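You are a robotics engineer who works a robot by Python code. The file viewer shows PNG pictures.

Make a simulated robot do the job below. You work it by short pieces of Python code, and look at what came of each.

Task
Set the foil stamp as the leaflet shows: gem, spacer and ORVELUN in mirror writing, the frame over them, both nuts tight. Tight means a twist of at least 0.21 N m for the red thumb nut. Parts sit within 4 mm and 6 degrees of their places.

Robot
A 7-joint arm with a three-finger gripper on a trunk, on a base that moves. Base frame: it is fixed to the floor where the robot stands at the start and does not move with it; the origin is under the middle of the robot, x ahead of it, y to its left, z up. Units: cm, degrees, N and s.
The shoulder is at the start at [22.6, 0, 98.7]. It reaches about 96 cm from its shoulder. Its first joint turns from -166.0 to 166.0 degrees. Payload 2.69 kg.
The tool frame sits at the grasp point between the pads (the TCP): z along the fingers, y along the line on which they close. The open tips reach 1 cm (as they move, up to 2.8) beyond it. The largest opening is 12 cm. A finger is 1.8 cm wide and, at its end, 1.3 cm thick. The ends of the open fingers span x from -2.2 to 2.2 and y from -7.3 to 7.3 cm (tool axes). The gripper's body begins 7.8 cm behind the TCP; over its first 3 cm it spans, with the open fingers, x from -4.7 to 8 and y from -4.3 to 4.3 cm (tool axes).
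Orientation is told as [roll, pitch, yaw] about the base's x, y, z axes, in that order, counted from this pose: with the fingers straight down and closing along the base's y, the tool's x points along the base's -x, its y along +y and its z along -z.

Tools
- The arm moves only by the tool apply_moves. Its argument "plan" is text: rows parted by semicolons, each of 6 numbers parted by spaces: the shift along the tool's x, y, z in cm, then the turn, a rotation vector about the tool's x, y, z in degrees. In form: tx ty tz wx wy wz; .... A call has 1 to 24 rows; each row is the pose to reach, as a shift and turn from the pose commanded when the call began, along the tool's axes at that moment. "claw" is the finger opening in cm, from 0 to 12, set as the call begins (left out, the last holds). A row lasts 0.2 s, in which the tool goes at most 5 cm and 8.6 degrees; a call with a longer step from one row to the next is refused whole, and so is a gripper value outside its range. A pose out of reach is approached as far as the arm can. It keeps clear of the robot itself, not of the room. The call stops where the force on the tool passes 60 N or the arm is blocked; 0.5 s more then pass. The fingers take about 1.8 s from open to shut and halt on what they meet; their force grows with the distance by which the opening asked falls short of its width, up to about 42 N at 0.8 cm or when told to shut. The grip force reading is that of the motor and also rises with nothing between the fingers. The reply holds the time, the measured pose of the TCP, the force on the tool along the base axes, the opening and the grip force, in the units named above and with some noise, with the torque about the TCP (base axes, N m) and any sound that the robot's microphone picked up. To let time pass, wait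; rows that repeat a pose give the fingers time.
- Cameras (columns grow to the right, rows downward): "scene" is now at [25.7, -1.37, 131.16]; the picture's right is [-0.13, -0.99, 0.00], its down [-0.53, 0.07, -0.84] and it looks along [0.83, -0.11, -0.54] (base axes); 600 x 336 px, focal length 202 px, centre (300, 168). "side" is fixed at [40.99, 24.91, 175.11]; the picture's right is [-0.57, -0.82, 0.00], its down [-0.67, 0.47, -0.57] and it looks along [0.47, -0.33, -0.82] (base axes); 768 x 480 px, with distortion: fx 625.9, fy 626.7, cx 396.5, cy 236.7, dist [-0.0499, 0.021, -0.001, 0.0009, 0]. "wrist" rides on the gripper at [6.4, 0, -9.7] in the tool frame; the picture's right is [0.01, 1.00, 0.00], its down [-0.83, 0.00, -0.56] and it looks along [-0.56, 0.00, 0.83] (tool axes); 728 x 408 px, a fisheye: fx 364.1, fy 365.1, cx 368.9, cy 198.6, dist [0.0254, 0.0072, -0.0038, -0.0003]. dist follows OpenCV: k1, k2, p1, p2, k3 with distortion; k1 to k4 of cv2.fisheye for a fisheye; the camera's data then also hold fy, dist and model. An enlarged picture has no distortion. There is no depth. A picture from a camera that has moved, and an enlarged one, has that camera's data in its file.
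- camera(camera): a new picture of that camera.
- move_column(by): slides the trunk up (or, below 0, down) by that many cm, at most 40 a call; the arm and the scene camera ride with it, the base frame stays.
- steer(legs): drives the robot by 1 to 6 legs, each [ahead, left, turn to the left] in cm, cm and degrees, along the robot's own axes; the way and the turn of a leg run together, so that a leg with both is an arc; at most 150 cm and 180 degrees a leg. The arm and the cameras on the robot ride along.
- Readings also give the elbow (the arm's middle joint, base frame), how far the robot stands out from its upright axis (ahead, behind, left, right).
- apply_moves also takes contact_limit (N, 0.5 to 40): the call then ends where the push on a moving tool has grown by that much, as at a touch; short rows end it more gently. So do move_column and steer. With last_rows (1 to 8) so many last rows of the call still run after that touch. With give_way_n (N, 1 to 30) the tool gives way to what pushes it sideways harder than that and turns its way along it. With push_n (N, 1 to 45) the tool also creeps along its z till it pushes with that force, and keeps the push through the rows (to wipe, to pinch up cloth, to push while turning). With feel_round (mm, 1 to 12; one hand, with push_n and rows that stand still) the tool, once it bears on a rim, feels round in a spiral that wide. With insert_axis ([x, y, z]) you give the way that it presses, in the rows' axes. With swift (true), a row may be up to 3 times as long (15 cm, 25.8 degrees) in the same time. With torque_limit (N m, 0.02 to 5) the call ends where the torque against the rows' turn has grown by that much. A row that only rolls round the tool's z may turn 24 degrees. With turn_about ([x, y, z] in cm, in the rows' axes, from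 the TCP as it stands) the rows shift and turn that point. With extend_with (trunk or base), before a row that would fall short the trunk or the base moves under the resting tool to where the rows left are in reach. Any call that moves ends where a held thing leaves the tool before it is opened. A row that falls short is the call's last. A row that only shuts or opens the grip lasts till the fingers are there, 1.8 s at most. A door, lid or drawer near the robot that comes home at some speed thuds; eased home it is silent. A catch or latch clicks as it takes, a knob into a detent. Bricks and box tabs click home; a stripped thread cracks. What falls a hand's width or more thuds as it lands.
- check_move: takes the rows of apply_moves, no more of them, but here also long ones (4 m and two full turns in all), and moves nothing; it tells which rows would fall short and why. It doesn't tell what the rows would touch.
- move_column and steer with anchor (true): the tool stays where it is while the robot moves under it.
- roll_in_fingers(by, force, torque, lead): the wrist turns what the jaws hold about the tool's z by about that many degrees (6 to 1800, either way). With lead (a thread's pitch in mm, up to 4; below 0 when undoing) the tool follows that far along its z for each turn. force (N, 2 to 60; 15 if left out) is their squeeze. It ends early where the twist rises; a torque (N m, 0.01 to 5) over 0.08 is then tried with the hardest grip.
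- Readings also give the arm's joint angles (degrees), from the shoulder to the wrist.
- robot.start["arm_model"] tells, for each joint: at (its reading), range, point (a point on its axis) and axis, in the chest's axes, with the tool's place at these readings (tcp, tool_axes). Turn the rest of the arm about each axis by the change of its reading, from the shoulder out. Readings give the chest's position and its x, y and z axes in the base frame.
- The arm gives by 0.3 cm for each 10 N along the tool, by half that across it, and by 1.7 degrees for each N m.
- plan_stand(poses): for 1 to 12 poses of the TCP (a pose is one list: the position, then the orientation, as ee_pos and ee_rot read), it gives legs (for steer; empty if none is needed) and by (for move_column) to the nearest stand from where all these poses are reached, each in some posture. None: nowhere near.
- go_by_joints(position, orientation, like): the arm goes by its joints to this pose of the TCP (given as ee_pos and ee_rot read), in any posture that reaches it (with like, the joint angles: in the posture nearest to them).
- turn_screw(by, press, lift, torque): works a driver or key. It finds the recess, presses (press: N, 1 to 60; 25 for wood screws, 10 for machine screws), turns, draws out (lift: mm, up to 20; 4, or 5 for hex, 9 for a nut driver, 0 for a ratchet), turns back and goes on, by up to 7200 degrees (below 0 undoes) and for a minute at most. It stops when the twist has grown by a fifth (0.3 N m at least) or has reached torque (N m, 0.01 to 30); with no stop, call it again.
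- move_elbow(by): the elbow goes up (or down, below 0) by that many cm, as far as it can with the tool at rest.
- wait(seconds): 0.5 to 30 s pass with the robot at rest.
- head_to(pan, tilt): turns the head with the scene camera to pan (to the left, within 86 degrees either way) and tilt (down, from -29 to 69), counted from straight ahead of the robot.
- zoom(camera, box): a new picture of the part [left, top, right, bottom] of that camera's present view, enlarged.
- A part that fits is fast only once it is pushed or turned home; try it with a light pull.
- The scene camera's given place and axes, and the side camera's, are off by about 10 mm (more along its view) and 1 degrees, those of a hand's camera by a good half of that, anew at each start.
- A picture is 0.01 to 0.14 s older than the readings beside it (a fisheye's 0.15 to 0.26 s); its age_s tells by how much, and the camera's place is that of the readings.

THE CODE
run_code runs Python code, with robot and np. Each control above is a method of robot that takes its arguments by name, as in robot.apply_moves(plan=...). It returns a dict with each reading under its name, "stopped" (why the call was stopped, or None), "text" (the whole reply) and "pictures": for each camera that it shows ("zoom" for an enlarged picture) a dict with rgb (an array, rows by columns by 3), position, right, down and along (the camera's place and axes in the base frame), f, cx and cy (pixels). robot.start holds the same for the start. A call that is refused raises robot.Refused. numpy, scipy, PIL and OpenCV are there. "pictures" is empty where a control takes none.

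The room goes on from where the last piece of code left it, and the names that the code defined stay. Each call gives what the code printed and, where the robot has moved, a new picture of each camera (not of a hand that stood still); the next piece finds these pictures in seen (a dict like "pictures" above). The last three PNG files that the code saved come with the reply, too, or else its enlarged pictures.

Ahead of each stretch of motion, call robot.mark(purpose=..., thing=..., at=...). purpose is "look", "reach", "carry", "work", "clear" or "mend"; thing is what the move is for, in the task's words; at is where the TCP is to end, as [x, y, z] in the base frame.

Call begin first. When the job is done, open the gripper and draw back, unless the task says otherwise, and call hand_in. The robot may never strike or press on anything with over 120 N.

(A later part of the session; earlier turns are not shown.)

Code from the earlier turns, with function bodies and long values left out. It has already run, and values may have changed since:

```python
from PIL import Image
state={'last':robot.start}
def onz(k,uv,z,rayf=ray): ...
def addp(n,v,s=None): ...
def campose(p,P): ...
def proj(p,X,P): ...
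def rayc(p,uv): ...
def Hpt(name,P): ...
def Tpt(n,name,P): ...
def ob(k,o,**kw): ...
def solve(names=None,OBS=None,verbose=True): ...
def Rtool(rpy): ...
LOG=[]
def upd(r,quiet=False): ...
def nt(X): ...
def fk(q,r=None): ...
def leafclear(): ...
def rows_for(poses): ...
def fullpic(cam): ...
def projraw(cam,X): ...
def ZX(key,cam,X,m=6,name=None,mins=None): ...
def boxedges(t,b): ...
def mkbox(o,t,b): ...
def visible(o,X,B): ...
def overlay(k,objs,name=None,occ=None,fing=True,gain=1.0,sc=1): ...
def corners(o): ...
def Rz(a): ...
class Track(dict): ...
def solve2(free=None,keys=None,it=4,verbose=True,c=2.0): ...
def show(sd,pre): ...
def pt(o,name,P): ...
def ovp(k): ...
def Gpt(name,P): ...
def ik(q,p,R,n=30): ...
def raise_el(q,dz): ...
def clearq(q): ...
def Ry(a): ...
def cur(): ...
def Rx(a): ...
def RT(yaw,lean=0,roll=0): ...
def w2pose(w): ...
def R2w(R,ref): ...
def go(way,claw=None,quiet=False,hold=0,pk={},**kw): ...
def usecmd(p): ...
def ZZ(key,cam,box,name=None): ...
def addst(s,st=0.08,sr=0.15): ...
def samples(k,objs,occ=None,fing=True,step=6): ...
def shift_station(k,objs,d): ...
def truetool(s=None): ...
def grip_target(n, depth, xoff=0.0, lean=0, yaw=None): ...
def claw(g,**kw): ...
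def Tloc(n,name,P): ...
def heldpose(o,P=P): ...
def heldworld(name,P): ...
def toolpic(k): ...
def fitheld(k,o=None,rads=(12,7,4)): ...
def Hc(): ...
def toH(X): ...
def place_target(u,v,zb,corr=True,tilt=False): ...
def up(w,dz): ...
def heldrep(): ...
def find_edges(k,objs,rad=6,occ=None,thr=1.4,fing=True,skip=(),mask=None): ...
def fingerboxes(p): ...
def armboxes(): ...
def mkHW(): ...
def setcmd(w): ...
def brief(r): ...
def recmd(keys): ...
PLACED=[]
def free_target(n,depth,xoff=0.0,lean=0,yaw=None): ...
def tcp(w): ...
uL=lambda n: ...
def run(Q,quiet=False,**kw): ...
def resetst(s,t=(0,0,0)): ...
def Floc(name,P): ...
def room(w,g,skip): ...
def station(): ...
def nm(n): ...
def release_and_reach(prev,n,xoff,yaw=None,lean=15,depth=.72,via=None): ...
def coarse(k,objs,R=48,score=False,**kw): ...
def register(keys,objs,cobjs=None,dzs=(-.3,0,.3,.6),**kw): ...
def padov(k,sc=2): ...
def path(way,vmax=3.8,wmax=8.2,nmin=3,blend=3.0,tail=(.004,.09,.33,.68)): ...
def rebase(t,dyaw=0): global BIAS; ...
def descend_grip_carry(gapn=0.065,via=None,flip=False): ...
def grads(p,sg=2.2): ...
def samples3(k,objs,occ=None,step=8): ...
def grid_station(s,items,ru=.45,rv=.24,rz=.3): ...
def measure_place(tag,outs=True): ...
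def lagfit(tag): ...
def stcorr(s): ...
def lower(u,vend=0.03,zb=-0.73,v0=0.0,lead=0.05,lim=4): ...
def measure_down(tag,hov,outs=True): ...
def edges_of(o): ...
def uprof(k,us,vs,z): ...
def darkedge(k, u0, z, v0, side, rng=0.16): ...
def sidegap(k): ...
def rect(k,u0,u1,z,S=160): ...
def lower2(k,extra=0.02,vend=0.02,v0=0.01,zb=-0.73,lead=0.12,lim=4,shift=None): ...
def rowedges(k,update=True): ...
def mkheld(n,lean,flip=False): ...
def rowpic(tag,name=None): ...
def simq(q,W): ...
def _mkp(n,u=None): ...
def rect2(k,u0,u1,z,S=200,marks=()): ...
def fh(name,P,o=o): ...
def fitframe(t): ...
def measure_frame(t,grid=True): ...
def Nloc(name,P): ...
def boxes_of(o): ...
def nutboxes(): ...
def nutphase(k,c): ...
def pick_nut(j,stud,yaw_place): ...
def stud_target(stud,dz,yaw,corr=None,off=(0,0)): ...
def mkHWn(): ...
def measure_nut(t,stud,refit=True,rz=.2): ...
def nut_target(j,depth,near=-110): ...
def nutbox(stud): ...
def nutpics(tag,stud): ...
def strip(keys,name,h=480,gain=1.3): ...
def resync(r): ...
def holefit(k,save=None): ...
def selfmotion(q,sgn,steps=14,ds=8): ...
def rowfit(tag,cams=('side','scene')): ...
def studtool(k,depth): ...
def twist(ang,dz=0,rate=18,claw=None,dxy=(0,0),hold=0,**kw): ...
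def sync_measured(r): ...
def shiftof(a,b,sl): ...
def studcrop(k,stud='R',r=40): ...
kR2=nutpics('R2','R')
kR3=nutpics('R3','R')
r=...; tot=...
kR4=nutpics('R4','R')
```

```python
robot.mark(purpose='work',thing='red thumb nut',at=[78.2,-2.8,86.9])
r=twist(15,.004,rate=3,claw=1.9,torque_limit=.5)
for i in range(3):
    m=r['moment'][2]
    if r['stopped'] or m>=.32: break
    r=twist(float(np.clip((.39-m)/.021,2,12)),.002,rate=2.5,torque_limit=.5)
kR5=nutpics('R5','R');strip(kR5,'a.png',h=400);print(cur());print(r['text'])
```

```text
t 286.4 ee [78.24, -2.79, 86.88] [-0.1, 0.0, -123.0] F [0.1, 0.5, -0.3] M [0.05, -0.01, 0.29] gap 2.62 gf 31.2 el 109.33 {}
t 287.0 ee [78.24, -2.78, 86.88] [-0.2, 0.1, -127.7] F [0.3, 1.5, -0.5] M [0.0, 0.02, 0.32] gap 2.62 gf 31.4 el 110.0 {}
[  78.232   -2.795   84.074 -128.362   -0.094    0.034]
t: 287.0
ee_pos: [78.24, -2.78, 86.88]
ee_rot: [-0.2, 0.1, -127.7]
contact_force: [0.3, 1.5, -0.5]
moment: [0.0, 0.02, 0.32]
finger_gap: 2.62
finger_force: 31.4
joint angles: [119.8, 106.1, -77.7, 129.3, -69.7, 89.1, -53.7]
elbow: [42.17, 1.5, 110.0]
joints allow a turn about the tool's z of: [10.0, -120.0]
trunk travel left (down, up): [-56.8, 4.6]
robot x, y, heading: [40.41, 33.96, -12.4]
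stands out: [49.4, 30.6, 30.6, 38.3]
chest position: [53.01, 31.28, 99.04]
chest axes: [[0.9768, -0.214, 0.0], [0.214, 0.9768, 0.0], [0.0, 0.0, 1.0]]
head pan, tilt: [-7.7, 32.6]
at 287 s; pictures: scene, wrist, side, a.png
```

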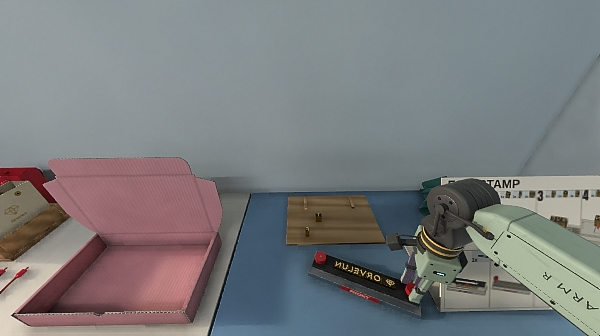

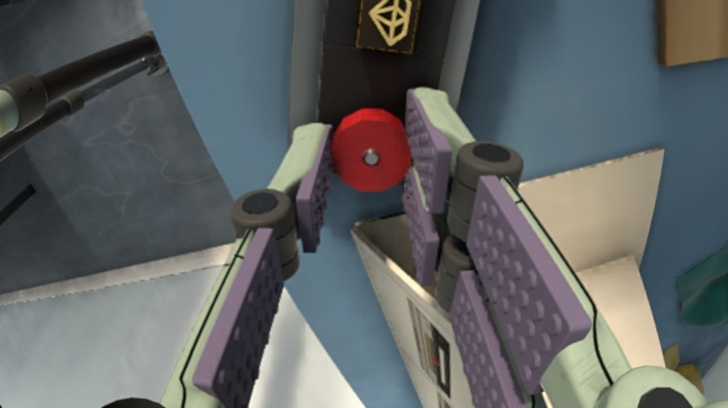

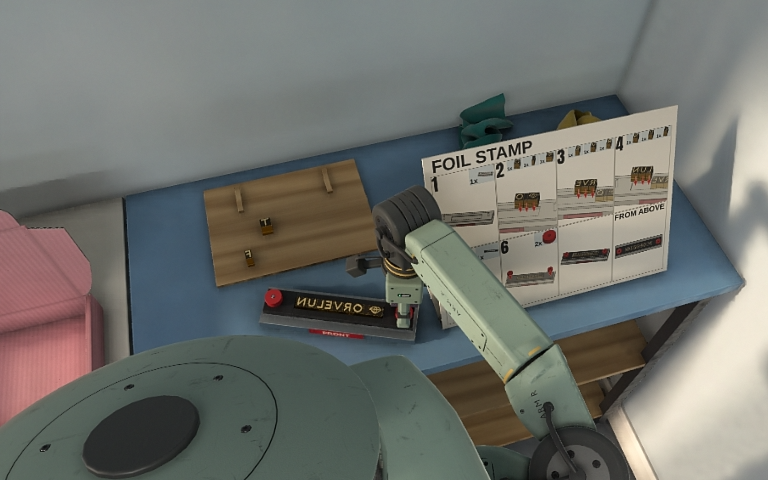

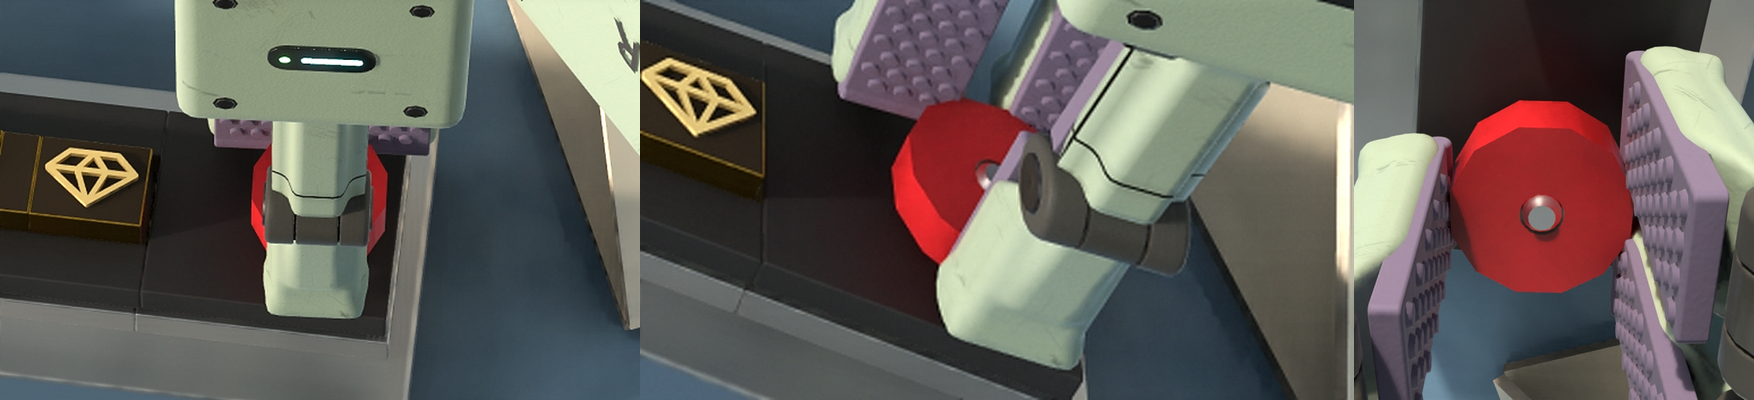

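```python
robot.mark(purpose='work',thing='red thumb nut',at=[78.2,-2.8,86.9])
r=twist(4,.001,rate=2);print(r['text'])
if not r['stopped'] and r['moment'][2]>.3:
    w0=cur();w1=up(w0,5);w2=up(w0,15);w2[:2]+=[-4,-1]
    q=state['last']['joint angles']
    for w in(w1,w2): q=ik(q,*w2pose(w));print(q.round(0),clearq(q))
    print(robot.check_move(plan=rows_for([w2pose(w1),w2pose(w2)]))['text'])
    robot.mark(purpose='clear',thing='red thumb nut',at=tcp(w2))
    r=run(np.r_[[w0],path([w1,w2],vmax=3,blend=2.5)],claw=4.0)
```

```text
t 287.6 ee [78.25, -2.77, 86.88] [-0.2, 0.2, -131.8] F [1.3, -0.2, -0.6] M [0.01, 0.03, 0.34] gap 2.62 gf 31.8 el 109.79 {}
t: 287.6
ee_pos: [78.25, -2.77, 86.88]
ee_rot: [-0.2, 0.2, -131.8]
contact_force: [1.3, -0.2, -0.6]
moment: [0.01, 0.03, 0.34]
finger_gap: 2.62
finger_force: 31.8
joint angles: [120.0, 106.6, -77.9, 129.2, -69.4, 88.6, -49.9]
elbow: [42.26, 1.89, 109.79]
joints allow a turn about the tool's z of: [0.0, -130.0]
trunk travel left (down, up): [-56.8, 4.6]
robot x, y, heading: [40.41, 33.96, -12.4]
stands out: [49.7, 30.6, 30.6, 38.3]
chest position: [53.01, 31.28, 99.04]
chest axes: [[0.9768, -0.214, 0.0], [0.214, 0.9768, 0.0], [0.0, 0.0, 1.0]]
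head pan, tilt: [-7.7, 32.6]
[120. 110. -72. 126. -63.  93. -51.] {'el': array([ 42.5,   2.2, 112.2]), 'upper': 39.5, 'fore': 17.0, 'hand': 7.0}
[126. 113. -60. 117. -54. 104. -58.] {'el': array([ 40.8,   5.3, 115. ]), 'upper': 41.1, 'fore': 25.6, 'hand': 12.4}
every row is in reach
t 290.5 ee [74.13, -3.87, 101.76] [-0.1, 0.3, -132.3] err [-0.23 -0.15 -0.08] F [-0.2, 0.0, -0.2] M [0.0, -0.02, -0.01] gap 4.02 gf 0.0
  q [118.8, 103.3, -54.4, 116.7, -59.6, 113.8, -51.3] el [42.13, 1.19, 109.31] {'upper': 38.5, 'fore': 25.5, 'hand': 12.3} {}
at 290 s; pictures: scene, wrist, side
```

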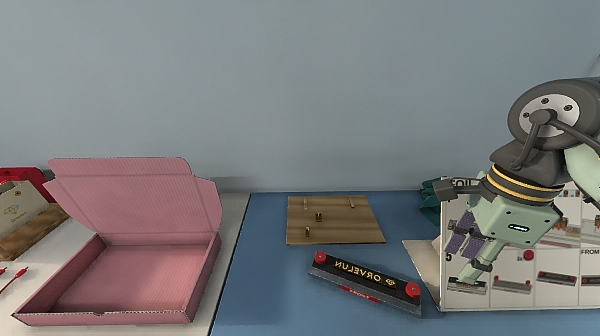

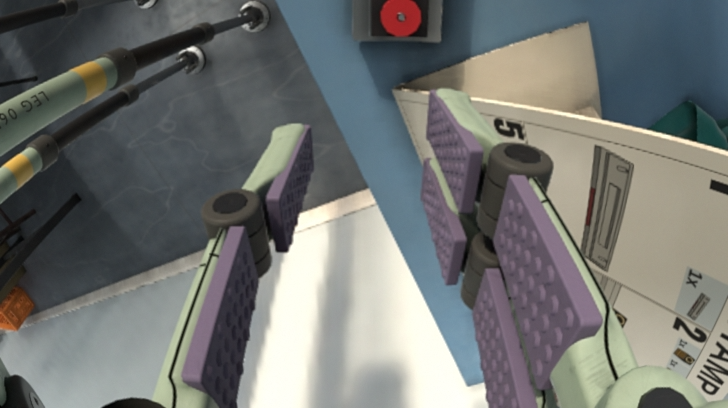

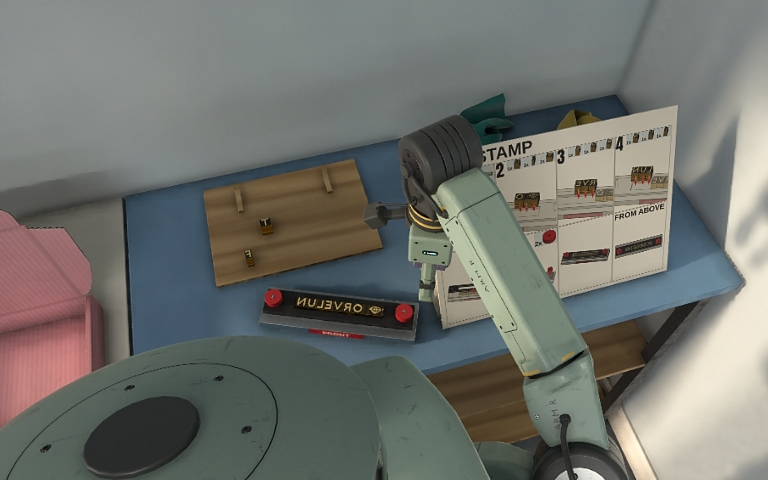

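```python
X=np.r_[corners('FRM#on'),nutbox('L'),nutbox('R')];ZX('sideEnd','side',X,6);ZX('sceneEnd','scene',X,4);ZZ('leafEnd','side',[555,200,675,280])
strip(['sideEnd','leafEnd'],'a.png',h=600,gain=1.5)
ks=rowfit('E')
top=np.hstack([overlay(k,['H','FRM#on']+PLACED,gain=1.8)[:480] for k in ks[:3][::-1]]);Image.fromarray(top).save('b.png')
a=robot.start['pictures']['side']['rgb'];b=seen['side']['rgb']
Image.fromarray(np.hstack([a,b])).save('c.png')
print([ (l['t'],{k:v for k,v in l.items() if 'sound' in k or 'hear' in k or 'micro' in k}) for l in LOG if any('sound' in k or 'hear' in k or 'micro' in k for k in l)], [l['t'] for l in LOG if any(w in l.get('text','') for w in('crack','thud'))])
```

```text
[] []
at 290 s; pictures: a.png, c.png
```

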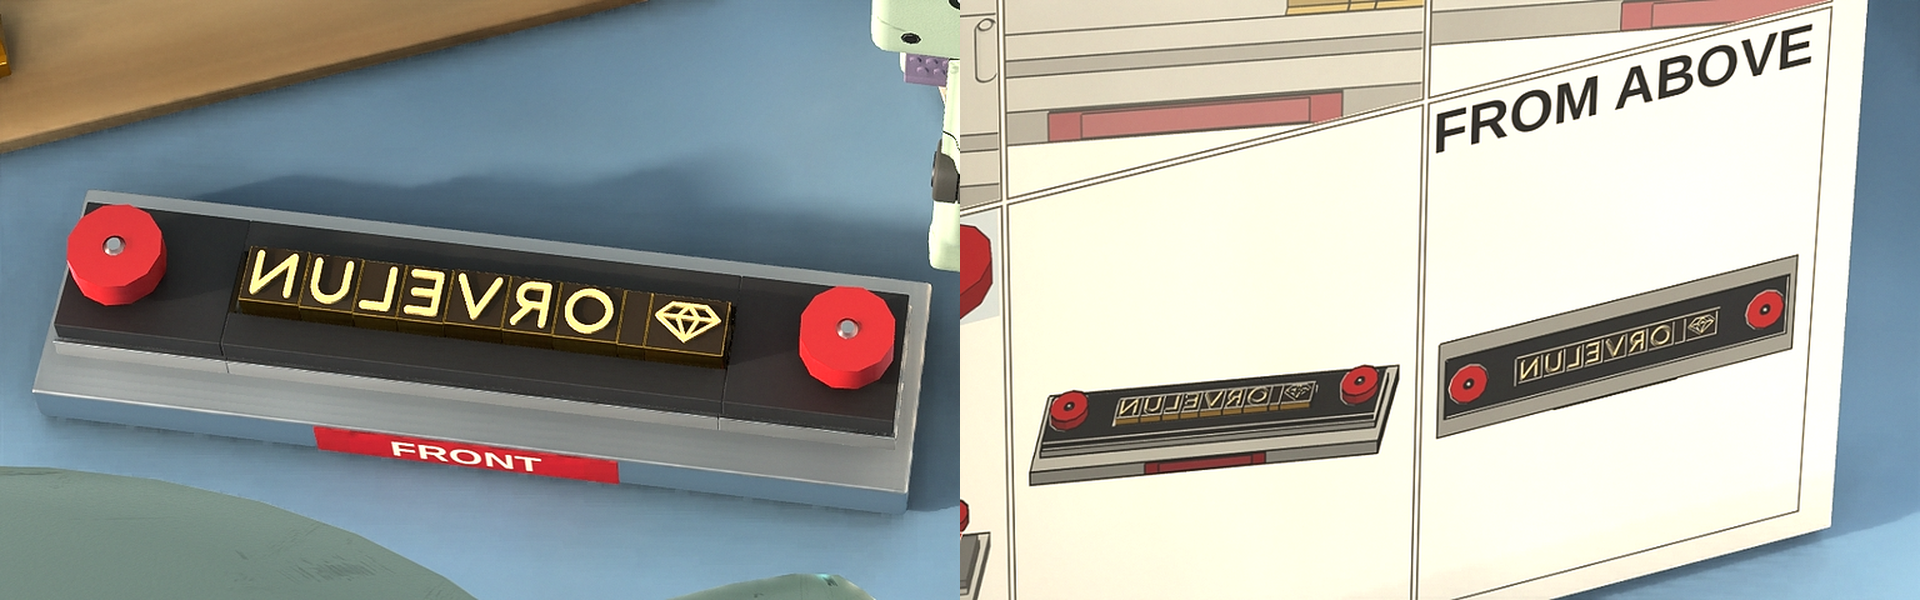

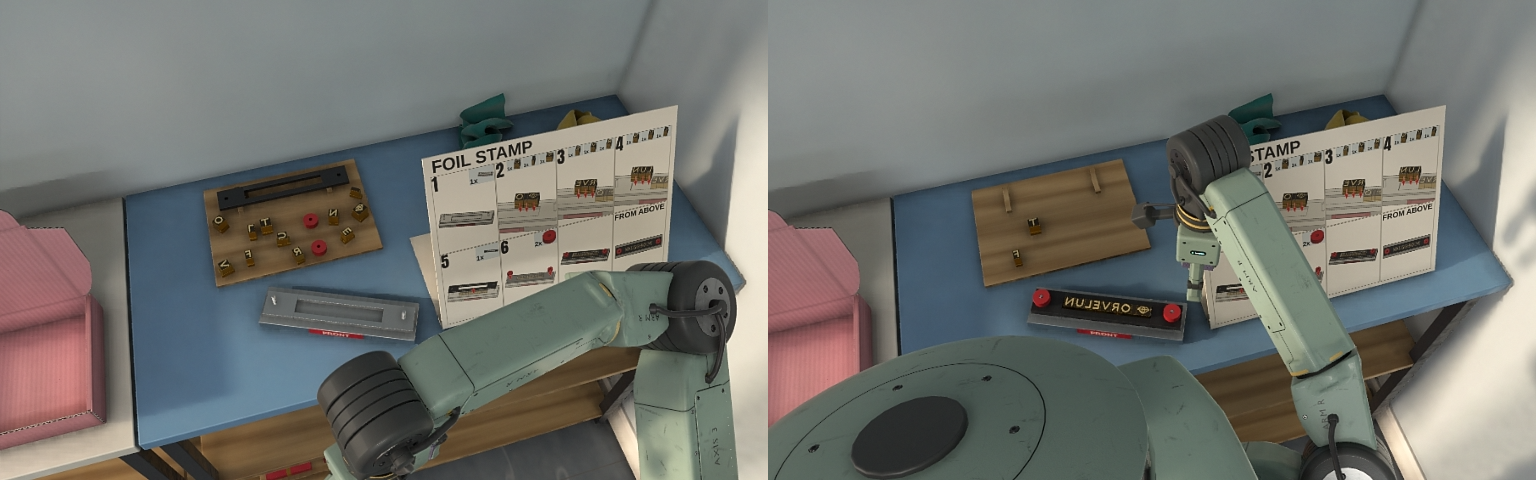

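View /workdir/runs/start0/b.png

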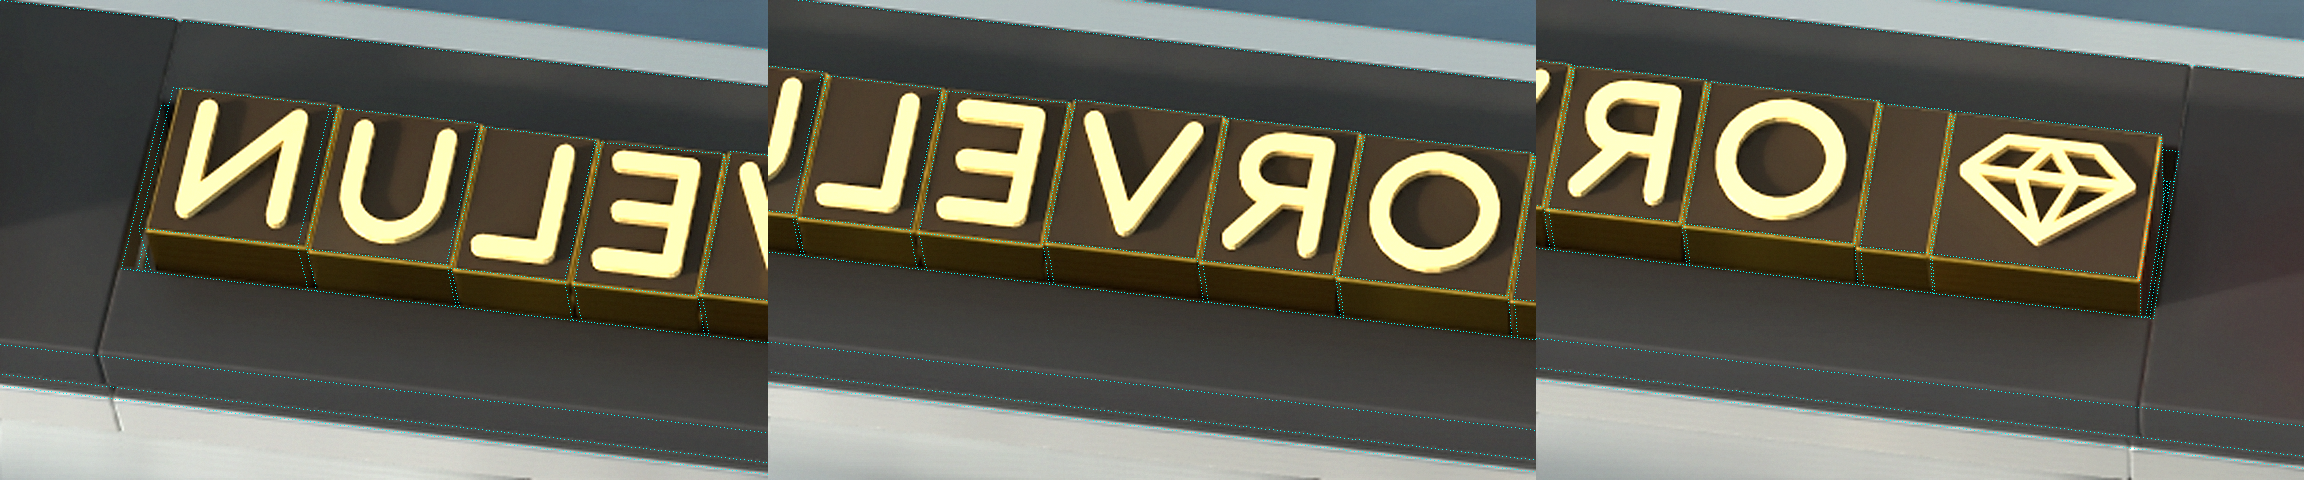

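Request:
hand_in()

```text
Handed in.
```

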